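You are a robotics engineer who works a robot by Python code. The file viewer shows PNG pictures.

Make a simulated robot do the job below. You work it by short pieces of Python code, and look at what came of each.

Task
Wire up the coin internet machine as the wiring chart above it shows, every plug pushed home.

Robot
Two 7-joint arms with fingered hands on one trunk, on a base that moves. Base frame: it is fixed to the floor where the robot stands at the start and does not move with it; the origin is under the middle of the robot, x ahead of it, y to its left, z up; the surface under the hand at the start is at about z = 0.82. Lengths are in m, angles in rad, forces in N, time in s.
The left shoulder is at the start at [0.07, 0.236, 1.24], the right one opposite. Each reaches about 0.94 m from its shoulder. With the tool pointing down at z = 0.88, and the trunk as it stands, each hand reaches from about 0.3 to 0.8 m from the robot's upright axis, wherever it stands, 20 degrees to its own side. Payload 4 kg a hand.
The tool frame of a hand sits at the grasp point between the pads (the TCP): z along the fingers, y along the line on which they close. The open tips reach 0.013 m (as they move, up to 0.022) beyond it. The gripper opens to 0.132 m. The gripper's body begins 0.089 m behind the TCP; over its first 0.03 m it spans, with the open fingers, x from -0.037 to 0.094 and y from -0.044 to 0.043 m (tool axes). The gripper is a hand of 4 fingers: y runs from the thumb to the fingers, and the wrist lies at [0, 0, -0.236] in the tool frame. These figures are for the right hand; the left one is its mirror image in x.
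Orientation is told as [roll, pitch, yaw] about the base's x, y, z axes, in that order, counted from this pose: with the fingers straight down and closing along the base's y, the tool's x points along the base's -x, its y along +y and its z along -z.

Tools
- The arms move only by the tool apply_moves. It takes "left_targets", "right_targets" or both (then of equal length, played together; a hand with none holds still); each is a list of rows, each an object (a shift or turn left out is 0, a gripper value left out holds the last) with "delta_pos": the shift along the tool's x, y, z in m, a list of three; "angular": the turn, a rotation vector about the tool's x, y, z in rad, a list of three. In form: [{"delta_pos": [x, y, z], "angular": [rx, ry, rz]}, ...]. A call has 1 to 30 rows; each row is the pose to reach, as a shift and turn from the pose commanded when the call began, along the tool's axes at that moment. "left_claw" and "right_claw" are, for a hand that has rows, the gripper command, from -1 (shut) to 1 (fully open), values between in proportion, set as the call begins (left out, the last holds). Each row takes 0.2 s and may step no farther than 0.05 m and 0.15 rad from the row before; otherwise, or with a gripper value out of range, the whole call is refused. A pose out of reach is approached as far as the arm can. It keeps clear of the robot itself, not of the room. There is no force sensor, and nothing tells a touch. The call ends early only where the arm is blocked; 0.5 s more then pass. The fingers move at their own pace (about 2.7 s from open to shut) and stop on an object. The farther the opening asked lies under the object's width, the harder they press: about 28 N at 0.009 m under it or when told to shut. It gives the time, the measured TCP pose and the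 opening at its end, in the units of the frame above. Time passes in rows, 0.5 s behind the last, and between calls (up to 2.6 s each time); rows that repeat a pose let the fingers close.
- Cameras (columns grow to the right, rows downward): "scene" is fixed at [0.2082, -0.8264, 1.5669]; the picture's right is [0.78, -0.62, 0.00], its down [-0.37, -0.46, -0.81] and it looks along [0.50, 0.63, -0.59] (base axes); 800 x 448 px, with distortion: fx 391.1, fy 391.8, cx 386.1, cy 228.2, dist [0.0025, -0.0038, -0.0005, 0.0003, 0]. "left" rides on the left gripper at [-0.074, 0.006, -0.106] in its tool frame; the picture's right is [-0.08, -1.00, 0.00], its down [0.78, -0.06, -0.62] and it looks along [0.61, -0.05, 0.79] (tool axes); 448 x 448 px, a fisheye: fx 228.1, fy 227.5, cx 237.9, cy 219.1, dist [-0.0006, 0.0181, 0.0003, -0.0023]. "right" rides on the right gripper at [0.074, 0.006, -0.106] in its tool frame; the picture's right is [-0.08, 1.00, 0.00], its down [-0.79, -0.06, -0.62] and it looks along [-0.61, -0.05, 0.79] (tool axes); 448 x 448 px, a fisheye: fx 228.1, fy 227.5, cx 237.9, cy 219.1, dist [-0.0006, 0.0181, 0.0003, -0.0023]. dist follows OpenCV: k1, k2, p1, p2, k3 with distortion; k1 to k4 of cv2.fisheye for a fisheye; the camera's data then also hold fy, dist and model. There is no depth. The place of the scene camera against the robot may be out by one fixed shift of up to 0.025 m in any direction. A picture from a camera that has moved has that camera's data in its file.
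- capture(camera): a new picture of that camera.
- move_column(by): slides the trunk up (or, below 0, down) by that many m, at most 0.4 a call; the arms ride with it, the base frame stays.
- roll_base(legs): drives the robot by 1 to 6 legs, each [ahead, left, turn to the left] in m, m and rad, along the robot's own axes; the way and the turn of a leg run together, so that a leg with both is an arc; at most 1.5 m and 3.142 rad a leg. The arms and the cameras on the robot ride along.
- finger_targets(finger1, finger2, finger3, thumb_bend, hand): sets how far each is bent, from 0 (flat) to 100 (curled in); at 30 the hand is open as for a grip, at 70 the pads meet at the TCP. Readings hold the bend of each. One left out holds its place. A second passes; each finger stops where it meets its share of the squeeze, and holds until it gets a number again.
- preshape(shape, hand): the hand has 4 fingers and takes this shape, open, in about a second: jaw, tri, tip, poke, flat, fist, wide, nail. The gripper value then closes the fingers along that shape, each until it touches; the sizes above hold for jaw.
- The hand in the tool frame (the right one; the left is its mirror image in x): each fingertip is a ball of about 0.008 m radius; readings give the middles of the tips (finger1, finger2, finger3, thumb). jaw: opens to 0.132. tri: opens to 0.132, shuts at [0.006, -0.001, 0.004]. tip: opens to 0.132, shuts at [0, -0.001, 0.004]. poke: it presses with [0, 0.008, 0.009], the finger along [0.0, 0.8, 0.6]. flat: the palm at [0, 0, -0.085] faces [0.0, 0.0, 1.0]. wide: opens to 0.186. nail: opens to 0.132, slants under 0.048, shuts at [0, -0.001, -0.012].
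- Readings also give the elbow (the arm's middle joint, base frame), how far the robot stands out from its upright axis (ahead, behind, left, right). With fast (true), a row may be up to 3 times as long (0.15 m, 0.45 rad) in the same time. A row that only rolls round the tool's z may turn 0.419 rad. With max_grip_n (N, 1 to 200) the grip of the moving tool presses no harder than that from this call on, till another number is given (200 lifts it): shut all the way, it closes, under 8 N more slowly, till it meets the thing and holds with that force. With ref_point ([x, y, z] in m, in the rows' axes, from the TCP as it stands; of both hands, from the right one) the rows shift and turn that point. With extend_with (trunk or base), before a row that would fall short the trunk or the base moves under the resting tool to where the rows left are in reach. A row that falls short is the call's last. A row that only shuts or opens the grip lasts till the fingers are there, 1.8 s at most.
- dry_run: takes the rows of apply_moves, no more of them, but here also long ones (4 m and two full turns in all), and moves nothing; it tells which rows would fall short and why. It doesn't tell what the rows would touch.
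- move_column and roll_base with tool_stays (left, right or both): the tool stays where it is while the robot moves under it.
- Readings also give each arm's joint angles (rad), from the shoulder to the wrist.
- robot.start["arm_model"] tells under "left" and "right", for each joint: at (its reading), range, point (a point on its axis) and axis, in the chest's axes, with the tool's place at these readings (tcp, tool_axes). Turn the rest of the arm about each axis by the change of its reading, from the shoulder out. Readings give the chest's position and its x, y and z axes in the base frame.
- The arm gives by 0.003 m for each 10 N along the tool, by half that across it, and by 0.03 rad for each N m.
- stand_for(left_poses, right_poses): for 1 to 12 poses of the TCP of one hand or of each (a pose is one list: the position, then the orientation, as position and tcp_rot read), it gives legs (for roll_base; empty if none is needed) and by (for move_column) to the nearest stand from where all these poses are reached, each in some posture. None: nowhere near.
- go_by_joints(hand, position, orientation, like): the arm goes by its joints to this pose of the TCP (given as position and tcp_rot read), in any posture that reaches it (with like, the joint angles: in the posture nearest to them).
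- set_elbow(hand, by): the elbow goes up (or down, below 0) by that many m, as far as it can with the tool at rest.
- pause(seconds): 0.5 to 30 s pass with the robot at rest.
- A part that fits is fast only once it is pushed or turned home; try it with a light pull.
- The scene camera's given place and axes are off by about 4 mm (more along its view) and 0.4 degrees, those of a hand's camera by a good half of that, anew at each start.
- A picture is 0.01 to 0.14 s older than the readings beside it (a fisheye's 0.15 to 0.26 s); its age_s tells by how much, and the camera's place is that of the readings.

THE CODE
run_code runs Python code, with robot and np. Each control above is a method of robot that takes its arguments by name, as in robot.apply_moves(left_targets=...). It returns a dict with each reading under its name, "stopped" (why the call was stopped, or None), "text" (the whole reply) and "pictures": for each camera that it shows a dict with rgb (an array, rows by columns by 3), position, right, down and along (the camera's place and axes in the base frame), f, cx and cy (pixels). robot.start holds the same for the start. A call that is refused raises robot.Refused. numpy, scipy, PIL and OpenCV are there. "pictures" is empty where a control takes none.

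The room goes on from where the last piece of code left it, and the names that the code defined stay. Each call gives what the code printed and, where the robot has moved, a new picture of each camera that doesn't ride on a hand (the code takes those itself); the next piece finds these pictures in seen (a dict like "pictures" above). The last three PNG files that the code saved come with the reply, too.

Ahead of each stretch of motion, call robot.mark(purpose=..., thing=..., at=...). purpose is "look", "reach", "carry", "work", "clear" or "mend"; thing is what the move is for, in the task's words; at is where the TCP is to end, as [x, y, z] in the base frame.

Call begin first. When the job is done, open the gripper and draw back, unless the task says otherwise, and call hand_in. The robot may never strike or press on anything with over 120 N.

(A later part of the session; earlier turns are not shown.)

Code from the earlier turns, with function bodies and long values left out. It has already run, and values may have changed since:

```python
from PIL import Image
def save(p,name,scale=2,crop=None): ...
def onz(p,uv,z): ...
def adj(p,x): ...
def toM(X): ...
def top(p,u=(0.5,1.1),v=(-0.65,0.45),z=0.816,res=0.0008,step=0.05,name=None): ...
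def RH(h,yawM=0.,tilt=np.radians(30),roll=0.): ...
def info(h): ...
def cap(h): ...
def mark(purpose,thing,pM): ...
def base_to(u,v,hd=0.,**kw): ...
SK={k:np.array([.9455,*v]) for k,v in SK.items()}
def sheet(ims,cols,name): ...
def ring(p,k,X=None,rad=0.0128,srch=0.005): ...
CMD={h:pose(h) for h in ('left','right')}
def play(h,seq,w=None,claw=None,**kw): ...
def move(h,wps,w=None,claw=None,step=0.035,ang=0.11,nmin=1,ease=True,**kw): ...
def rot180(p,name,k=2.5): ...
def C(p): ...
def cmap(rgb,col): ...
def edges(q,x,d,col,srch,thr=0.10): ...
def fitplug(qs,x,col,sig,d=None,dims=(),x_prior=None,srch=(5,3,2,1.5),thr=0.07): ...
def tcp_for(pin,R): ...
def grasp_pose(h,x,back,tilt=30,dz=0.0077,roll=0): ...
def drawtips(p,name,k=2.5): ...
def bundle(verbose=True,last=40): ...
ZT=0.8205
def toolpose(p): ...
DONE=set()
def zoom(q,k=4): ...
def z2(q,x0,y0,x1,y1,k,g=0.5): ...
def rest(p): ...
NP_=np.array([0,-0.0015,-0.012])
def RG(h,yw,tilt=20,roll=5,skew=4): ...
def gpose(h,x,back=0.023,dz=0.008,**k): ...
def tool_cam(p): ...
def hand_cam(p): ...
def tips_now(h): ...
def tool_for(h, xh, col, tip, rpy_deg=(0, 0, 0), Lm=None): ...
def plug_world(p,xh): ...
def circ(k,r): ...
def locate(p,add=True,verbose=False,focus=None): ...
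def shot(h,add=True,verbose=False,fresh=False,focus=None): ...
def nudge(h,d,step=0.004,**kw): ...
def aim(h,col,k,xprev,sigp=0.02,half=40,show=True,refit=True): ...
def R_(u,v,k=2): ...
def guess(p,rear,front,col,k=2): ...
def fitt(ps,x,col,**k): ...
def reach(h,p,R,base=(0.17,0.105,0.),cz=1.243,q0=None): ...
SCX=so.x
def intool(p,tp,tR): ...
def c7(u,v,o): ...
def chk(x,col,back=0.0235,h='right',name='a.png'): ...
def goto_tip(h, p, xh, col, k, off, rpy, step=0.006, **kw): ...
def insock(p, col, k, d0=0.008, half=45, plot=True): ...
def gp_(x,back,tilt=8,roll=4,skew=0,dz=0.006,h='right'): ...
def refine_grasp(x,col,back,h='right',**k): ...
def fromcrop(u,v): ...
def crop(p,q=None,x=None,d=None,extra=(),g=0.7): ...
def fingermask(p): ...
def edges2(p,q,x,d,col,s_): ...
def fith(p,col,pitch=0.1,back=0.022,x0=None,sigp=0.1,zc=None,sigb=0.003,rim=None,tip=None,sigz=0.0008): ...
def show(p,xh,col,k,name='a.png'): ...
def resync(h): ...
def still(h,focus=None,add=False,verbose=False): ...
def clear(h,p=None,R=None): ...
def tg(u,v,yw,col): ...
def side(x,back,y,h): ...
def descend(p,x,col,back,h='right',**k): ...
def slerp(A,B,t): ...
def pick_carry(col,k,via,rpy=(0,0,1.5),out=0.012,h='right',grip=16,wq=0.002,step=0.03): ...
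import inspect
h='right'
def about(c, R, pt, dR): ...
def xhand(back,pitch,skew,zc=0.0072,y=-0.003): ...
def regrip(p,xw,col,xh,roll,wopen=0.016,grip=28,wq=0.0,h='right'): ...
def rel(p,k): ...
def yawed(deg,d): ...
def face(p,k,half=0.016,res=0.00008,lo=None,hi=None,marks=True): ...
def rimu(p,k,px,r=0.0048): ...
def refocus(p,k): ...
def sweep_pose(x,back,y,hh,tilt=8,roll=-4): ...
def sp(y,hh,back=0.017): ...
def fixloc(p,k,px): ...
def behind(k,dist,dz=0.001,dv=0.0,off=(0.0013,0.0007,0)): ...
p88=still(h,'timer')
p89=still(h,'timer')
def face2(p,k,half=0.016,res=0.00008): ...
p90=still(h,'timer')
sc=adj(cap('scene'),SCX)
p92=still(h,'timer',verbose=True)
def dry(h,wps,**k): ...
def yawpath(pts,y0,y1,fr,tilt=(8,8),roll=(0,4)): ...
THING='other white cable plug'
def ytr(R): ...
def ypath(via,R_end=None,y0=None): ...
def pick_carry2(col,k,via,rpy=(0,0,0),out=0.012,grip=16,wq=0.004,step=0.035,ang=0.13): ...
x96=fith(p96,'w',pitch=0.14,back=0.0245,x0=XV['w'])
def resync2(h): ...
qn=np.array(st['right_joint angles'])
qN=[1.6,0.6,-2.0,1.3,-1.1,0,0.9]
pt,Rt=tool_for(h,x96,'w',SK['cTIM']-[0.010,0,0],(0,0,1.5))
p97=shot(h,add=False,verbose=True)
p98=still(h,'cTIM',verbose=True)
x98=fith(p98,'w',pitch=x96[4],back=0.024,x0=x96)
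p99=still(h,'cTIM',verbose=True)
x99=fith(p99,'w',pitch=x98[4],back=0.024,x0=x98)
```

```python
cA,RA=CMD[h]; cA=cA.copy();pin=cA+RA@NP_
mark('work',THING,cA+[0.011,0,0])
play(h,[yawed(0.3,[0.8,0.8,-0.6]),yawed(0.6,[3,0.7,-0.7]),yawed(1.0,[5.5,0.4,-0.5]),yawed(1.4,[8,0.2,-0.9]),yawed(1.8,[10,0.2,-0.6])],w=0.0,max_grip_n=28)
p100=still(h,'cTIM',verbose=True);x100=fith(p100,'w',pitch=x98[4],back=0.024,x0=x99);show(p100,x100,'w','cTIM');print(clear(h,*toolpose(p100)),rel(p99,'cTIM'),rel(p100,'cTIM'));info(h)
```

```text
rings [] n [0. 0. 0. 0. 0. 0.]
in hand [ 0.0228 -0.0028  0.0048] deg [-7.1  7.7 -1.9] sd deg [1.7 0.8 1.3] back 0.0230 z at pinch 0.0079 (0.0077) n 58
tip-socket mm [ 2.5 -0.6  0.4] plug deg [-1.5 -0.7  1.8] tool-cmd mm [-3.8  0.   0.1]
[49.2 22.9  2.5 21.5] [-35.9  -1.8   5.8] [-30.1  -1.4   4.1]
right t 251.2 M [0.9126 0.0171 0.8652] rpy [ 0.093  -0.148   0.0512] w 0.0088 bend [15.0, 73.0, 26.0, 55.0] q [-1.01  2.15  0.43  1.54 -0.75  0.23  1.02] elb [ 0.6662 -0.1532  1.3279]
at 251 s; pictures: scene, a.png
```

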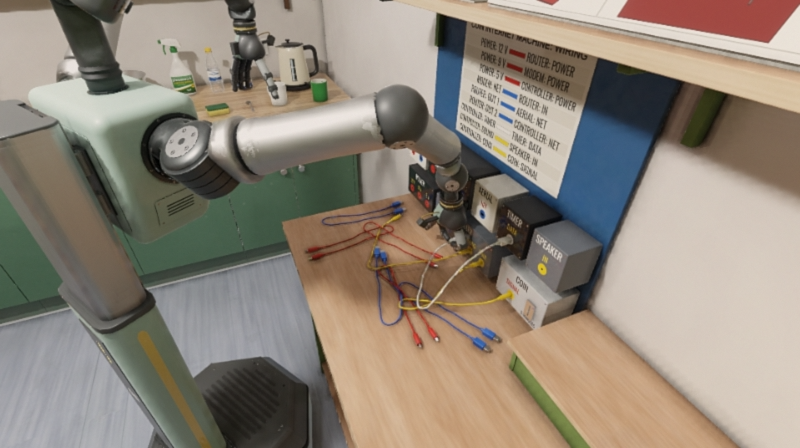

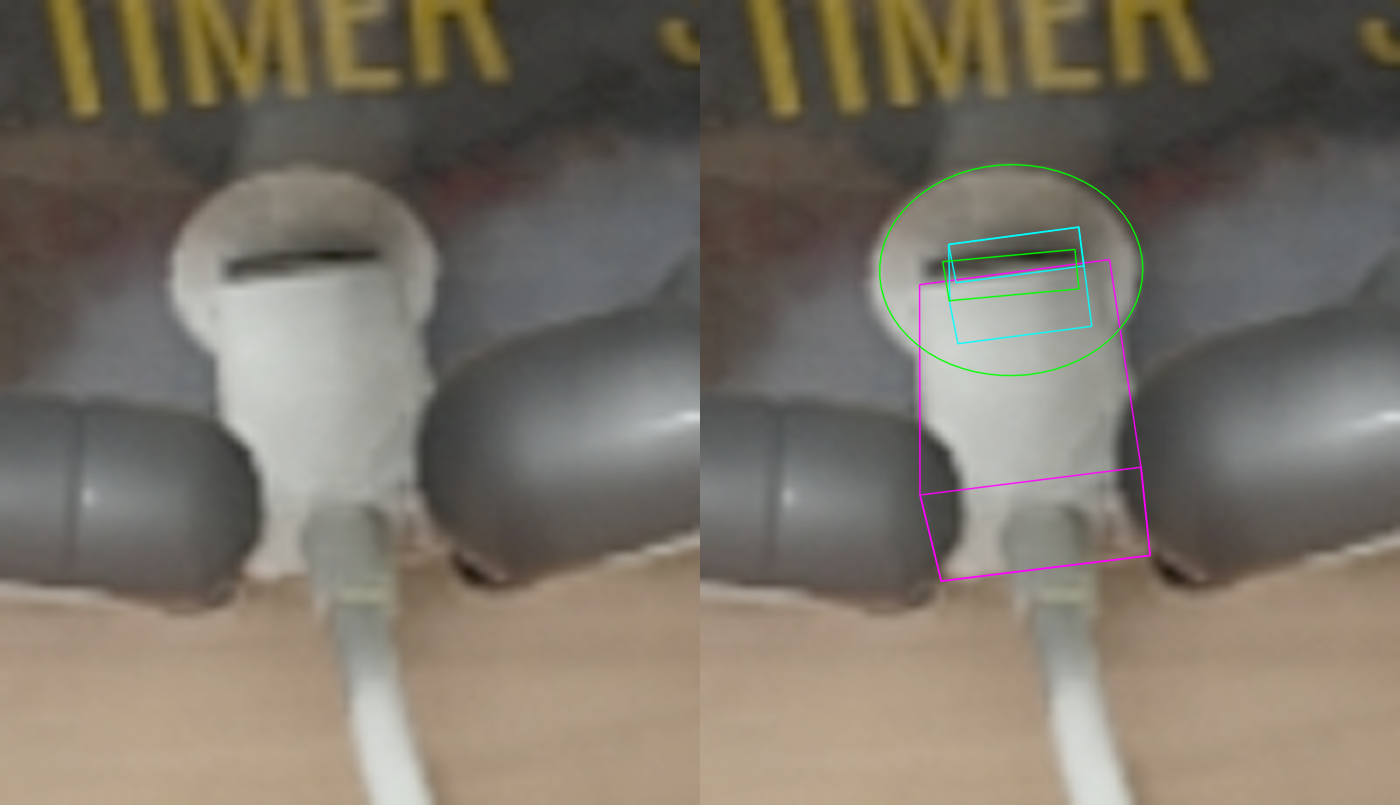

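```python
play(h,[yawed(2.3,[11.8,0.5,-0.1]),yawed(2.8,[13.2,-0.3,-0.7]),yawed(3.3,[14.5,0.0,-0.3])])
p101=still(h,'cTIM',verbose=True);x101=fith(p101,'w',pitch=x98[4],back=0.023,x0=x100);show(p101,x101,'w','cTIM');print(clear(h,*toolpose(p101)),rel(p101,'cTIM'));info(h)
```

```text
rings [] n [0. 0. 0. 0. 0. 0.]
in hand [ 0.0231 -0.0027  0.0045] deg [-6.6  6.6 -1.8] sd deg [1.4 0.8 0.9] back 0.0233 z at pinch 0.0072 (0.0077) n 76
tip-socket mm [ 5.7 -0.7 -0.3] plug deg [-1.1 -1.8  3.2] tool-cmd mm [-5.4 -0.9 -0.8]
[48.4 20.3  1.6 18.2] [-27.2  -2.5   3.4]
right t 252.7 M [0.9155 0.0163 0.864 ] rpy [ 0.093  -0.147   0.0772] w 0.0085 bend [15.0, 73.0, 26.0, 55.0] q [-1.02  2.15  0.43  1.52 -0.74  0.25  0.99] elb [ 0.6685 -0.1522  1.3244]
at 253 s; pictures: scene, a.png
```

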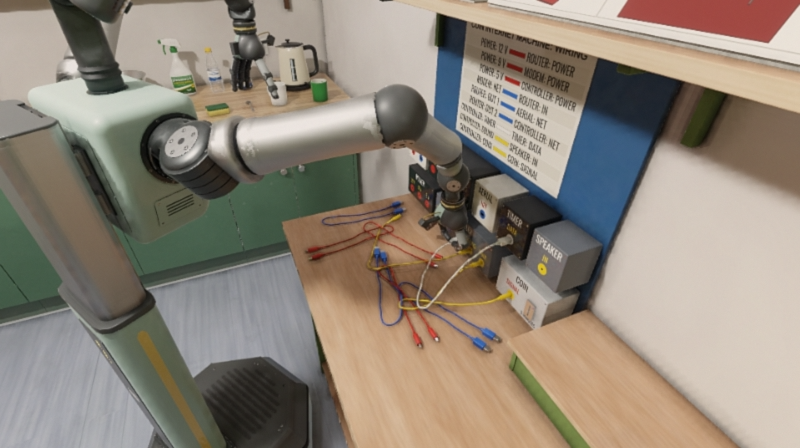

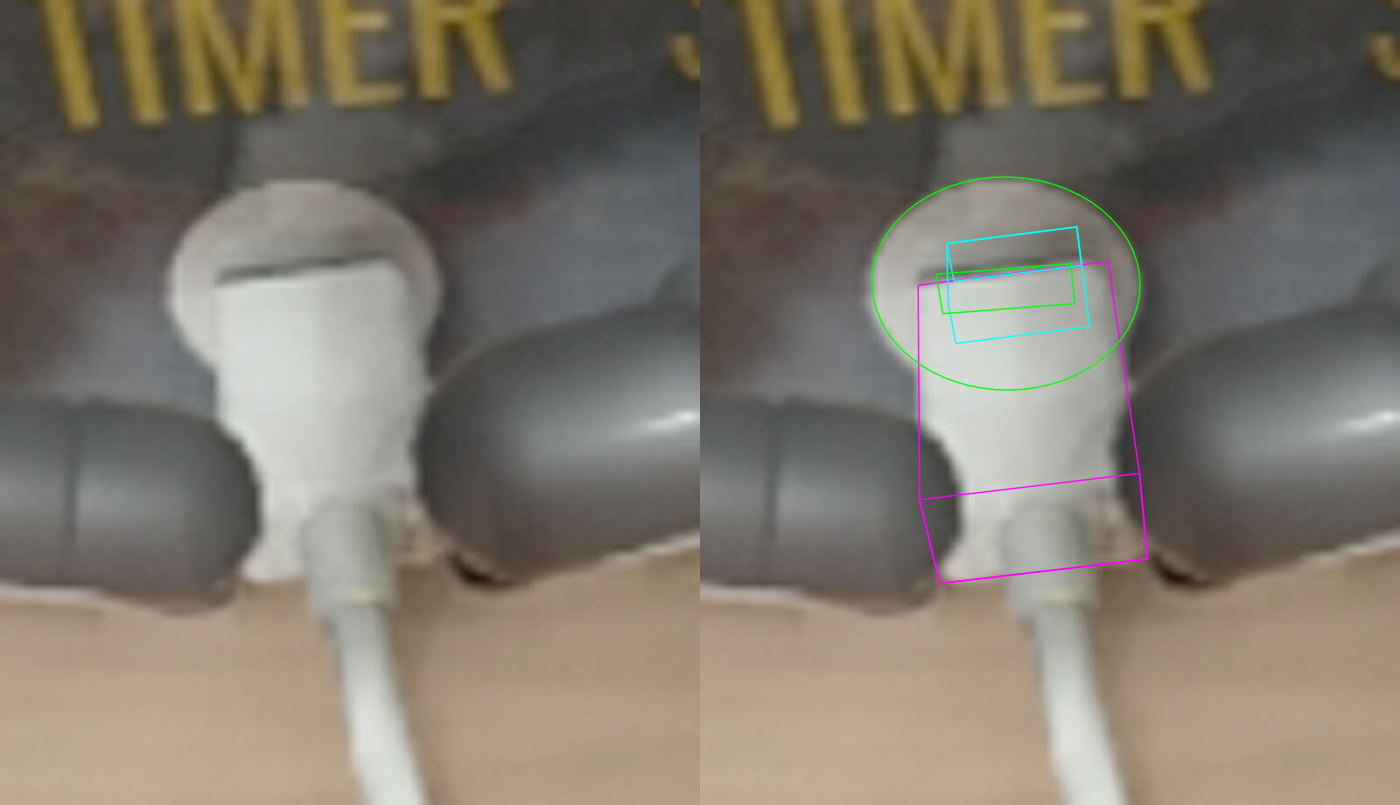

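```python
play(h,[yawed(3.6,[16.3,0.6,0.3]),yawed(4.0,[18,0.9,0.0]),yawed(4.2,[19.5,0.7,0.4])])
p102=still(h,'cTIM',verbose=True);x102=fith(p102,'w',pitch=x101[4],back=0.023,x0=x101);show(p102,x102,'w','cTIM');print(clear(h,*toolpose(p102)),rel(p102,'cTIM'));info(h)
sheet([face2(p90,'timer'),face2(p101,'cTIM'),face2(p102,'cTIM')],3,'b.png')
```

```text
rings [('cTIM', 26, 0.0122)] n [ 0.0001 -0.0005  0.0002 -0.0004 -0.0003 -0.0004]
in hand [ 0.021  -0.0024  0.0042] deg [-1.9  9.5 -0.5] sd deg [1.5 0.8 0.9] back 0.0213 z at pinch 0.0077 (0.0077) n 65
tip-socket mm [6.  0.5 0.4] plug deg [3.5 1.2 5.3] tool-cmd mm [-8.  -1.2  0.4]
[47.1 18.1  0.2 15.7] [-24.8  -2.1   5.4]
right t 254.1 M [0.9176 0.0176 0.8657] rpy [ 0.092  -0.144   0.0872] w 0.0085 bend [15.0, 73.0, 26.0, 55.0] q [-1.03  2.17  0.43  1.5  -0.74  0.27  0.98] elb [ 0.669  -0.1513  1.3264]
timer cam rel [-122.    3.   84.]
cTIM cam rel [-114.  -11.   86.]
cTIM cam rel [-111.  -11.   88.]
at 254 s; pictures: scene, a.png, b.png
```

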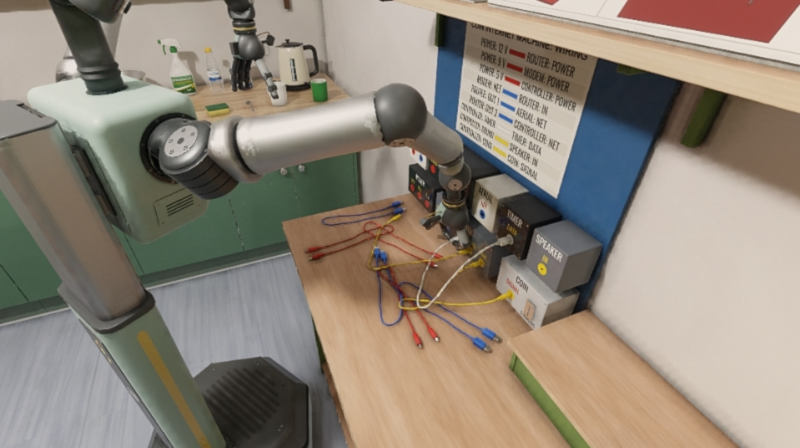

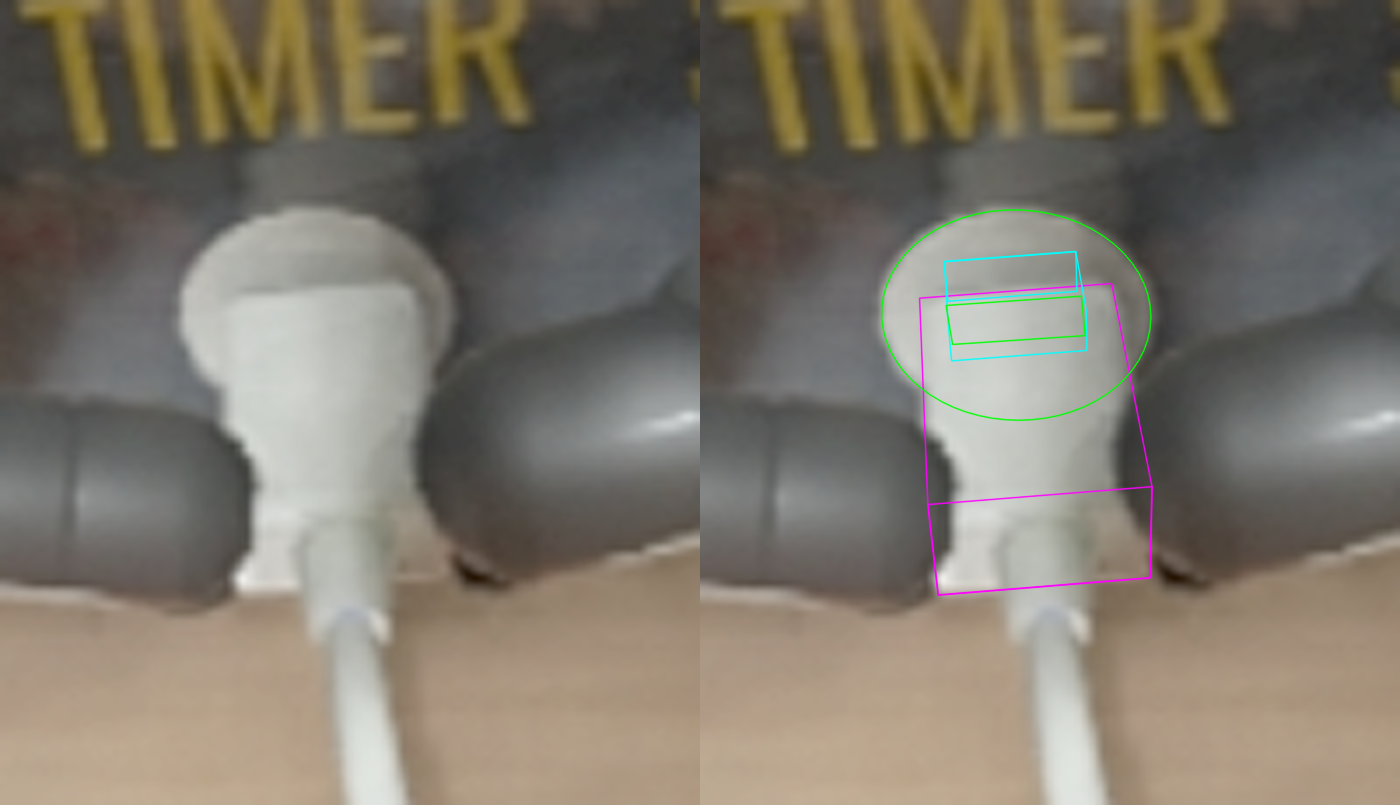

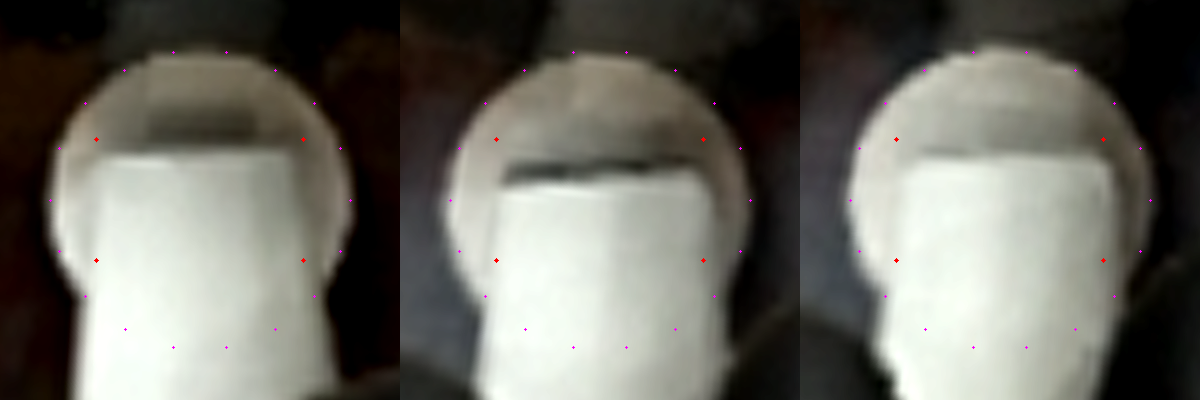

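```python
play(h,[yawed(3.5,[15,0.3,0.2]),yawed(2.5,[10.8,0.0,0.0])])
play(h,[CMD[h]],w=0.021)
Rb=RH(h,np.radians(3),np.radians(9),np.radians(0))
move(h,[behind('cTIM',0.0375,0.0012,0.0008,off=(0.0009,0,0.0005))],step=0.006)
play(h,[CMD[h]],w=0.0,max_grip_n=20)
p103=still(h,'cTIM',verbose=True);info(h);print(rel(p103,'cTIM'),(toolpose(p103)[0]-CMD[h][0])*1000)
sheet([crop(p103),crop(p88)],2,'a.png');rot180(p103,'b.png',2)
```

```text
rings [] n [0. 0. 0. 0. 0. 0.]
right t 259.9 M [0.906  0.0188 0.8618] rpy [ 0.004  -0.157   0.0562] w 0.0 bend [19.0, 75.0, 15.0, 89.0] q [-1.02  2.2   0.42  1.58 -0.8   0.17  1.08] elb [ 0.6715 -0.1438  1.3305]
[-37.    1.1   1.2] [1.4314 0.4058 0.462 ]
at 260 s; pictures: scene, a.png, b.png
```

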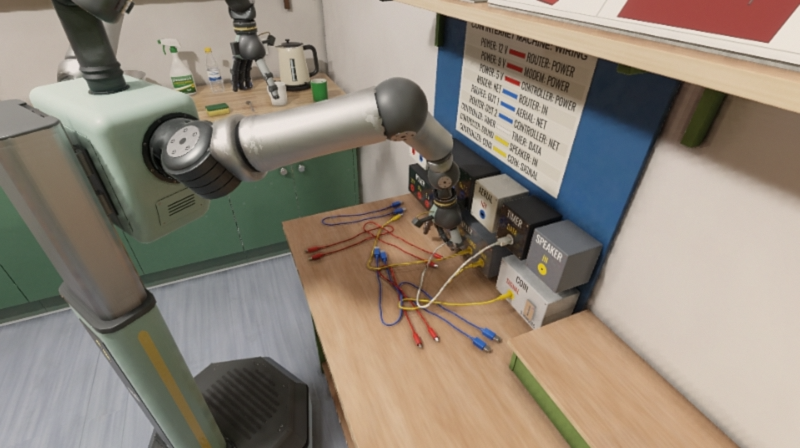

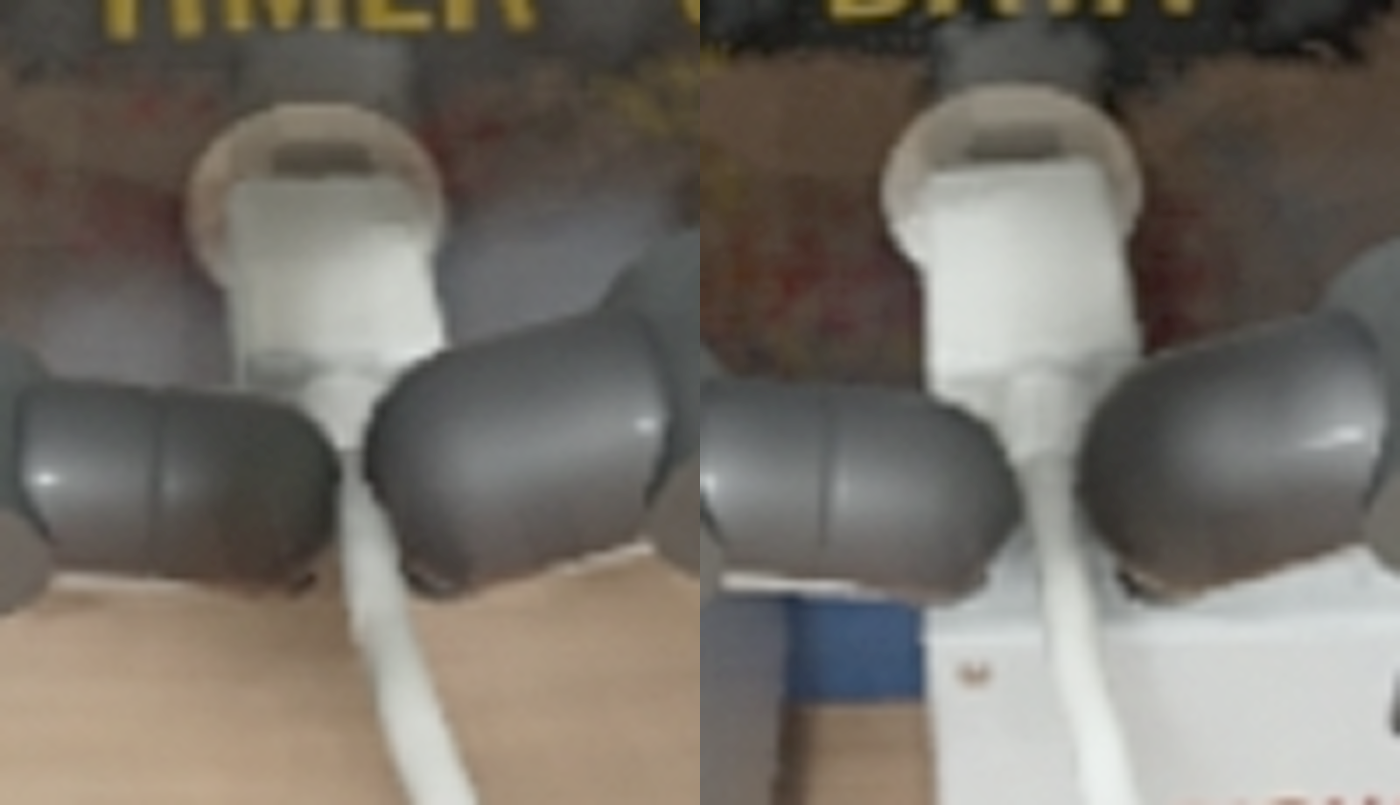

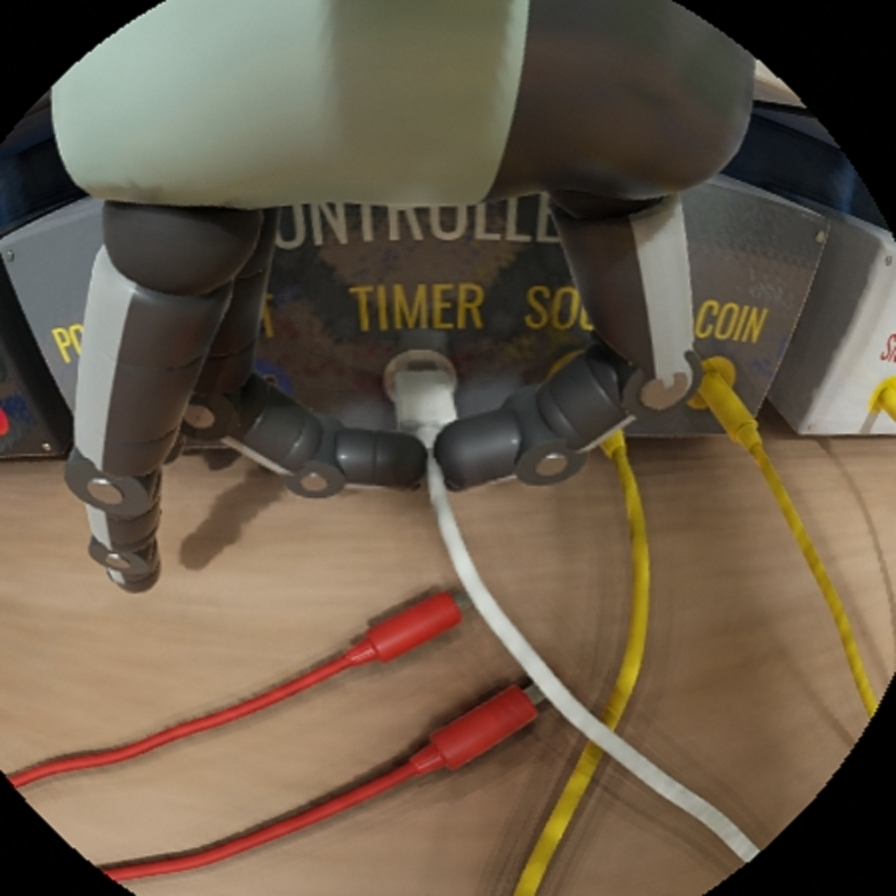

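```python
src=inspect.getsource(ring).replace("ok=iscol(c[ar,np.maximum(i-16,0)],COL[k])&~iscol(c[ar,np.minimum(i+16,len(rs)-1)],COL[k])&","ci=c[ar,np.maximum(i-16,0)];co=c[ar,np.minimum(i+16,len(rs)-1)];ok=((ci.mean(1)>co.mean(1)+22)&(ci.min(1)>0.62*ci.max(1)) if COL[k]=='w' else iscol(ci,COL[k])&~iscol(co,COL[k]))&")
exec(src);RING_SRC=src
cA,RA=CMD[h]; cA=cA.copy();pin=cA+RA@NP_
mark('work',THING,cA+[0.003,0,0])
play(h,[yawed(0,[3,0.3,-0.6]),yawed(0,[6.5,0.6,-0.9]),yawed(0,[9.5,0.0,-0.4]),yawed(0,[12,0.5,-1.0]),yawed(0,[13.5,0.2,-0.7])],max_grip_n=28)
p104=still(h,'cTIM',verbose=True);info(h);print(rel(p104,'cTIM'),(toolpose(p104)[0]-CMD[h][0])*1000,clear(h,*toolpose(p104)))
sheet([face2(refocus(p,k),k) for p,k in ((p89,'timer'),(p90,'timer'),(p92,'timer'),(p102,'cTIM'),(p103,'cTIM'),(p104,'cTIM'))],3,'b.png')
```

```text
rings [('cTIM', 52, 0.0122)] n [ 0.0001 -0.0008  0.0005 -0.0006 -0.0006 -0.0006]
right t 261.7 M [0.9061 0.0193 0.8598] rpy [ 0.002  -0.153   0.0532] w 0.0 bend [27.0, 76.0, 22.0, 90.0] q [-1.04  2.22  0.43  1.54 -0.79  0.19  1.08] elb [ 0.6744 -0.1319  1.3295]
[-35.4   0.6   0.1] [-10.5902  -0.4094   0.0712] [53.1 27.8  6.9 26.9]
rings [('timer', 52, 0.0121), ('spk', 53, 0.0122)] n [ 0.0004 -0.0004  0.0001  0.0002 -0.0006 -0.0003]
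timer cam rel [-124.    3.   83.]
rings [('timer', 52, 0.0121), ('spk', 56, 0.0122), ('cTIM', 44, 0.0122)] n [ 0.0007  0.0004 -0.0001 -0.0003 -0.0006 -0.0002]
timer cam rel [-121.    4.   83.]
rings [('timer', 52, 0.0122), ('spk', 52, 0.0122), ('cTIM', 43, 0.0122)] n [ 0.0008 -0.0001 -0.     -0.     -0.0007 -0.0006]
timer cam rel [-128.    3.   84.]
rings [('cTIM', 51, 0.0122)] n [ 0.0001 -0.0005  0.0002 -0.0004 -0.0003 -0.0004]
cTIM cam rel [-111.  -11.   88.]
rings [('cTIM', 51, 0.0121)] n [-0.0001 -0.0012  0.0002 -0.0006 -0.0001 -0.0009]
cTIM cam rel [-125.    2.   82.]
rings [('cTIM', 52, 0.0122)] n [ 0.0001 -0.0008  0.0005 -0.0006 -0.0006 -0.0006]
cTIM cam rel [-123.    3.   82.]
at 262 s; pictures: scene, b.png
```

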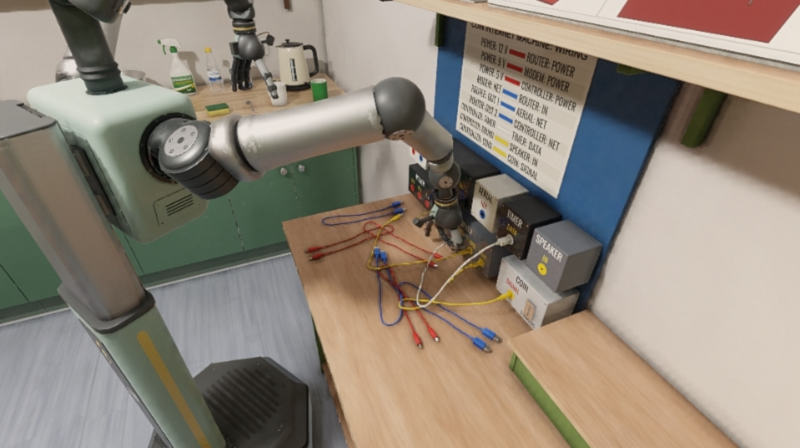

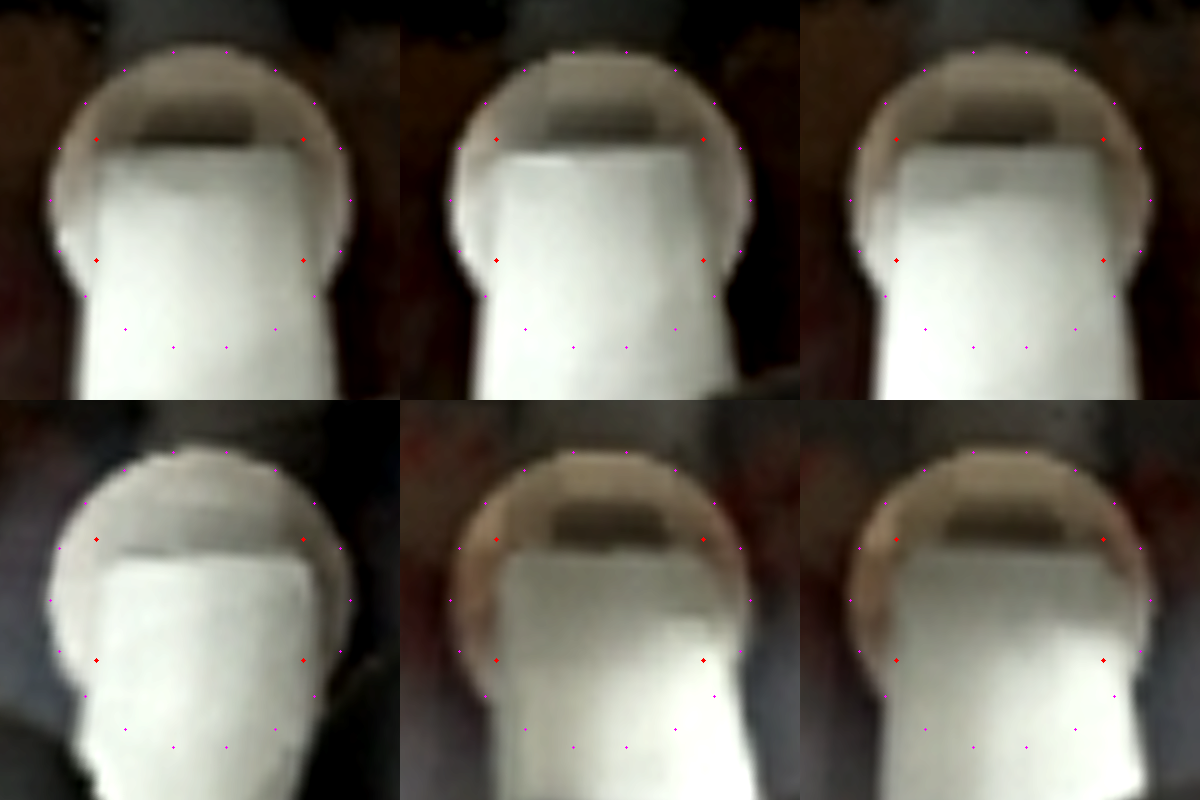

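```python
play(h,[yawed(0,[7,0.2,-0.6]),yawed(0,[0,0.1,-0.4]),yawed(0,[-2,0.1,-0.3])])
p105=still(h,'cTIM');print(rel(p105,'cTIM'),(toolpose(p105)[0]-CMD[h][0])*1000)
sheet([face2(p104,'cTIM'),face2(p105,'cTIM')],2,'b.png')
targets={'R1':gp_(tg(0.715,-0.23,-90,'r'),0.025),'B1':gp_(tg(0.84,-0.29,-67,'b'),0.025),'Y2':gp_(tg(0.868,0.255,25,'y'),0.025),'B3':gp_(tg(0.89,0.32,0,'b'),0.025),'B2':gp_(tg(0.73,0.12,75,'b'),0.025),'R2':gp_(tg(0.545,0.175,180,'r'),0.025)}
for k in ('spk','aer','cPOW','5V','12V','mPOW'):targets[k]=tool_for(h,xhand(0.0245,9,-3),'w',SK[k]+[0.018,0,0],(0,0,0))
for base in ((0.177,0.15,0.55),(0.177,0.15,0.35),(0.177,0.10,0.35),(0.177,0.2,0.3),(0.177,0.25,0.2),(0.177,0.3,0.1)):
    out=[]
    for k,(pt,Rt) in targets.items():
        q0=np.array([2.0,0.7,-2.3,1.3,-0.9,0,0.9-np.radians(ytr(Rt)[0] if k!='R2' else 180)])
        r=reach(h,pt,Rt,base,1.247,q0=q0);out.append('%s e%.3f q2 %.2f q4 %.2f'%(k,r[1],r[0][1],r[0][3]))
    print(base,' | '.join(out))
```

```text
[-40.9   0.3   1.3] [-0.5274 -0.4997  0.8713]
cTIM cam rel [-123.    3.   82.]
cTIM cam rel [-129.    2.   83.]
(0.177, 0.15, 0.55) R1 e0.000 q2 1.77 q4 1.97 | B1 e0.000 q2 1.62 q4 1.47 | Y2 e0.000 q2 0.69 q4 1.35 | B3 e0.000 q2 0.41 q4 1.02 | B2 e0.000 q2 1.21 q4 1.95 | R2 e0.000 q2 0.73 q4 2.15 | spk e0.043 q2 1.43 q4 0.93 | aer e0.001 q2 1.22 q4 1.39 | cPOW e0.000 q2 0.82 q4 1.24 | 5V e0.000 q2 0.57 q4 1.04 | 12V e0.000 q2 0.13 q4 0.46 | mPOW e0.000 q2 0.14 q4 0.62
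(0.177, 0.15, 0.35) R1 e0.000 q2 1.44 q4 1.85 | B1 e0.000 q2 1.31 q4 1.33 | Y2 e0.000 q2 0.35 q4 1.07 | B3 e0.000 q2 -0.03 q4 0.50 | B2 e0.000 q2 0.89 q4 1.79 | R2 e0.000 q2 0.46 q4 1.99 | spk e0.000 q2 1.07 q4 0.83 | aer e0.000 q2 0.85 q4 1.22 | cPOW e0.000 q2 0.44 q4 0.94 | 5V e0.000 q2 0.13 q4 0.56 | 12V e0.174 q2 -0.26 q4 0.32 | mPOW e0.143 q2 -0.26 q4 0.45
(0.177, 0.1, 0.35) R1 e0.000 q2 1.34 q4 1.89 | B1 e0.000 q2 1.25 q4 1.41 | Y2 e0.000 q2 0.18 q4 0.88 | B3 e0.008 q2 -0.29 q4 0.36 | B2 e0.000 q2 0.75 q4 1.73 | R2 e0.000 q2 0.31 q4 1.87 | spk e0.000 q2 1.06 q4 0.99 | aer e0.000 q2 0.76 q4 1.22 | cPOW e0.000 q2 0.29 q4 0.78 | 5V e0.000 q2 -0.11 q4 0.41 | 12V e0.285 q2 -0.31 q4 0.11 | mPOW e0.253 q2 -0.30 q4 0.26
(0.177, 0.2, 0.3) R1 e0.000 q2 1.45 q4 1.76 | B1 e0.000 q2 1.26 q4 1.18 | Y2 e0.000 q2 0.40 q4 1.14 | B3 e0.000 q2 0.09 q4 0.71 | B2 e0.000 q2 0.94 q4 1.78 | R2 e0.000 q2 0.54 q4 2.05 | spk e0.000 q2 0.90 q4 0.49 | aer e0.000 q2 0.84 q4 1.13 | cPOW e0.000 q2 0.48 q4 0.96 | 5V e0.000 q2 0.21 q4 0.68 | 12V e0.086 q2 -0.23 q4 0.35 | mPOW e0.064 q2 -0.23 q4 0.46
(0.177, 0.25, 0.2) R1 e0.000 q2 1.35 q4 1.61 | B1 e0.000 q2 1.09 q4 0.94 | Y2 e0.000 q2 0.36 q4 1.10 | B3 e0.000 q2 0.06 q4 0.71 | B2 e0.000 q2 0.90 q4 1.72 | R2 e0.000 q2 0.55 q4 2.05 | spk e0.112 q2 0.66 q4 0.33 | aer e0.000 q2 0.71 q4 0.94 | cPOW e0.000 q2 0.39 q4 0.84 | 5V e0.000 q2 0.13 q4 0.58 | 12V e0.087 q2 -0.26 q4 0.35 | mPOW e0.058 q2 -0.26 q4 0.46
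(0.177, 0.3, 0.1) R1 e0.000 q2 1.24 q4 1.44 | B1 e0.000 q2 0.83 q4 0.52 | Y2 e0.000 q2 0.31 q4 1.04 | B3 e0.000 q2 0.01 q4 0.67 | B2 e0.000 q2 0.84 q4 1.63 | R2 e0.000 q2 0.57 q4 2.03 | spk e0.234 q2 0.64 q4 0.13 | aer e0.000 q2 0.52 q4 0.63 | cPOW e0.000 q2 0.28 q4 0.65 | 5V e0.000 q2 0.01 q4 0.45 | 12V e0.107 q2 -0.30 q4 0.35 | mPOW e0.070 q2 -0.29 q4 0.46
at 263 s; pictures: scene, b.png
```

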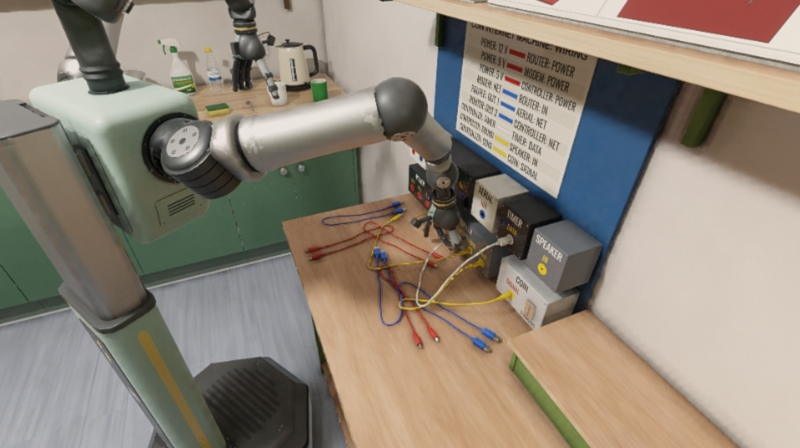

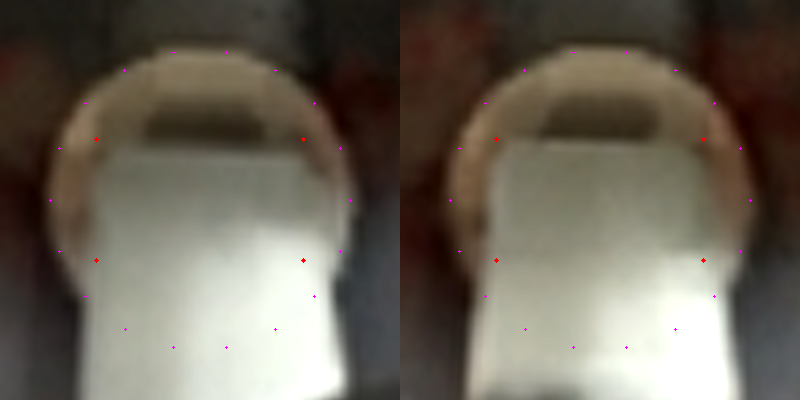

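```python
cA,RA=CMD[h]; cA=cA.copy()
pv=np.array([0.70,-0.06,1.04])
mark('clear',THING,pv)
play(h,[(cA+[0.001,0,0],RA)],w=0.018)
DONE.add('cTIM')
move(h,[(cA+[-0.004,0.001,0.025],None),(np.array([0.85,0.02,0.95]),None),(np.array([0.77,-0.01,1.02]),None),(pv,RH(h,np.radians(-10),np.radians(-8),0))],step=0.035,w=0.03)
p106=still(h,add=True,verbose=True);rot180(p106,'a.png',2);info(h)
sc=adj(cap('scene'),SCX)
top(C(p106),u=(0.55,0.96),v=(-0.40,0.38),z=ZT+0.004,res=0.0006,name='c.png');
```

```text
rings [] n [0. 0. 0. 0. 0. 0.]
right t 267.5 M [ 0.7012 -0.0601  1.0414] rpy [ 0.002   0.139  -0.1758] w 0.0284 bend [1.0, 66.0, 0.0, 50.0] q [ 0.09  2.16 -0.18  2.15 -1.2   0.57  1.3 ] elb [ 0.5253 -0.25    1.4339]
at 268 s; pictures: scene, a.png, c.png
```

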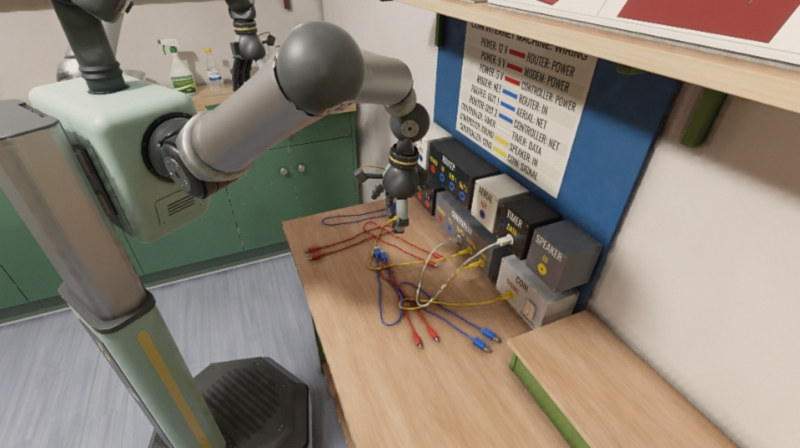

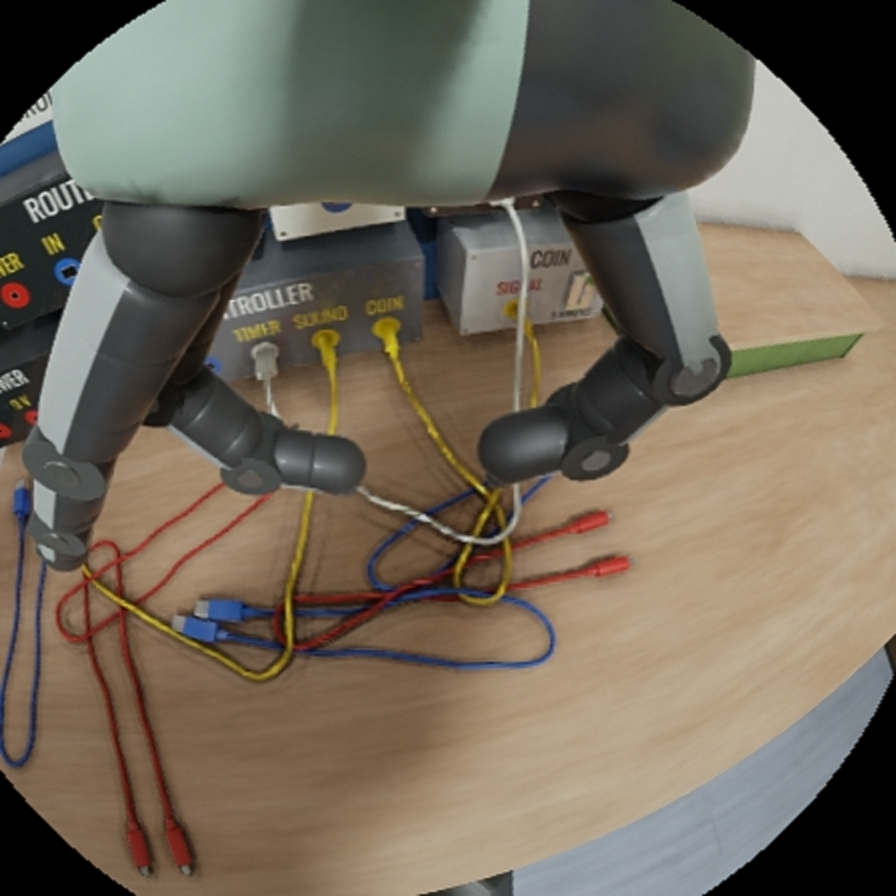

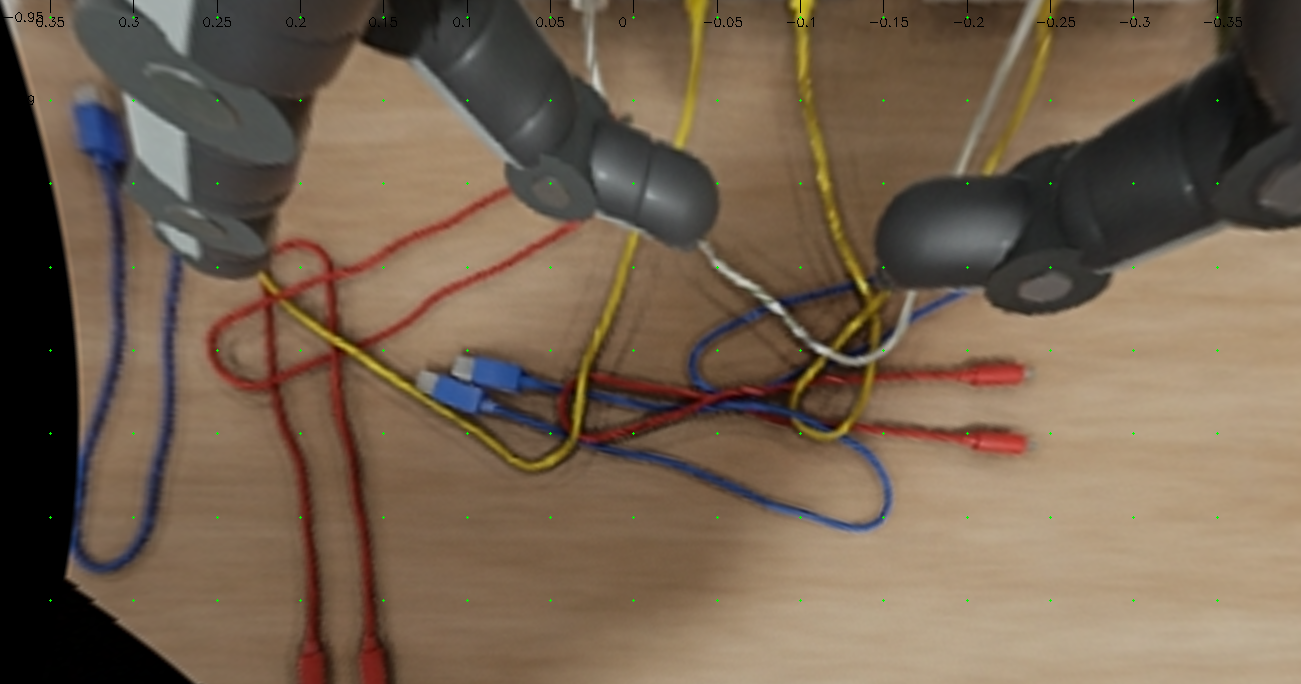

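```python
ps=[cap(h)['rgb'].astype(float) for i in range(6)];pm=dict(p106);pm['rgb']=np.mean(ps,0).astype(np.uint8)
Image.fromarray(z2(pm,170,230,320,345,9,0.8)).save('a.png');Image.fromarray(z2(pm,20,235,180,350,9,0.8)).save('b.png')
```

```text
at 268 s; pictures: a.png, b.png
```

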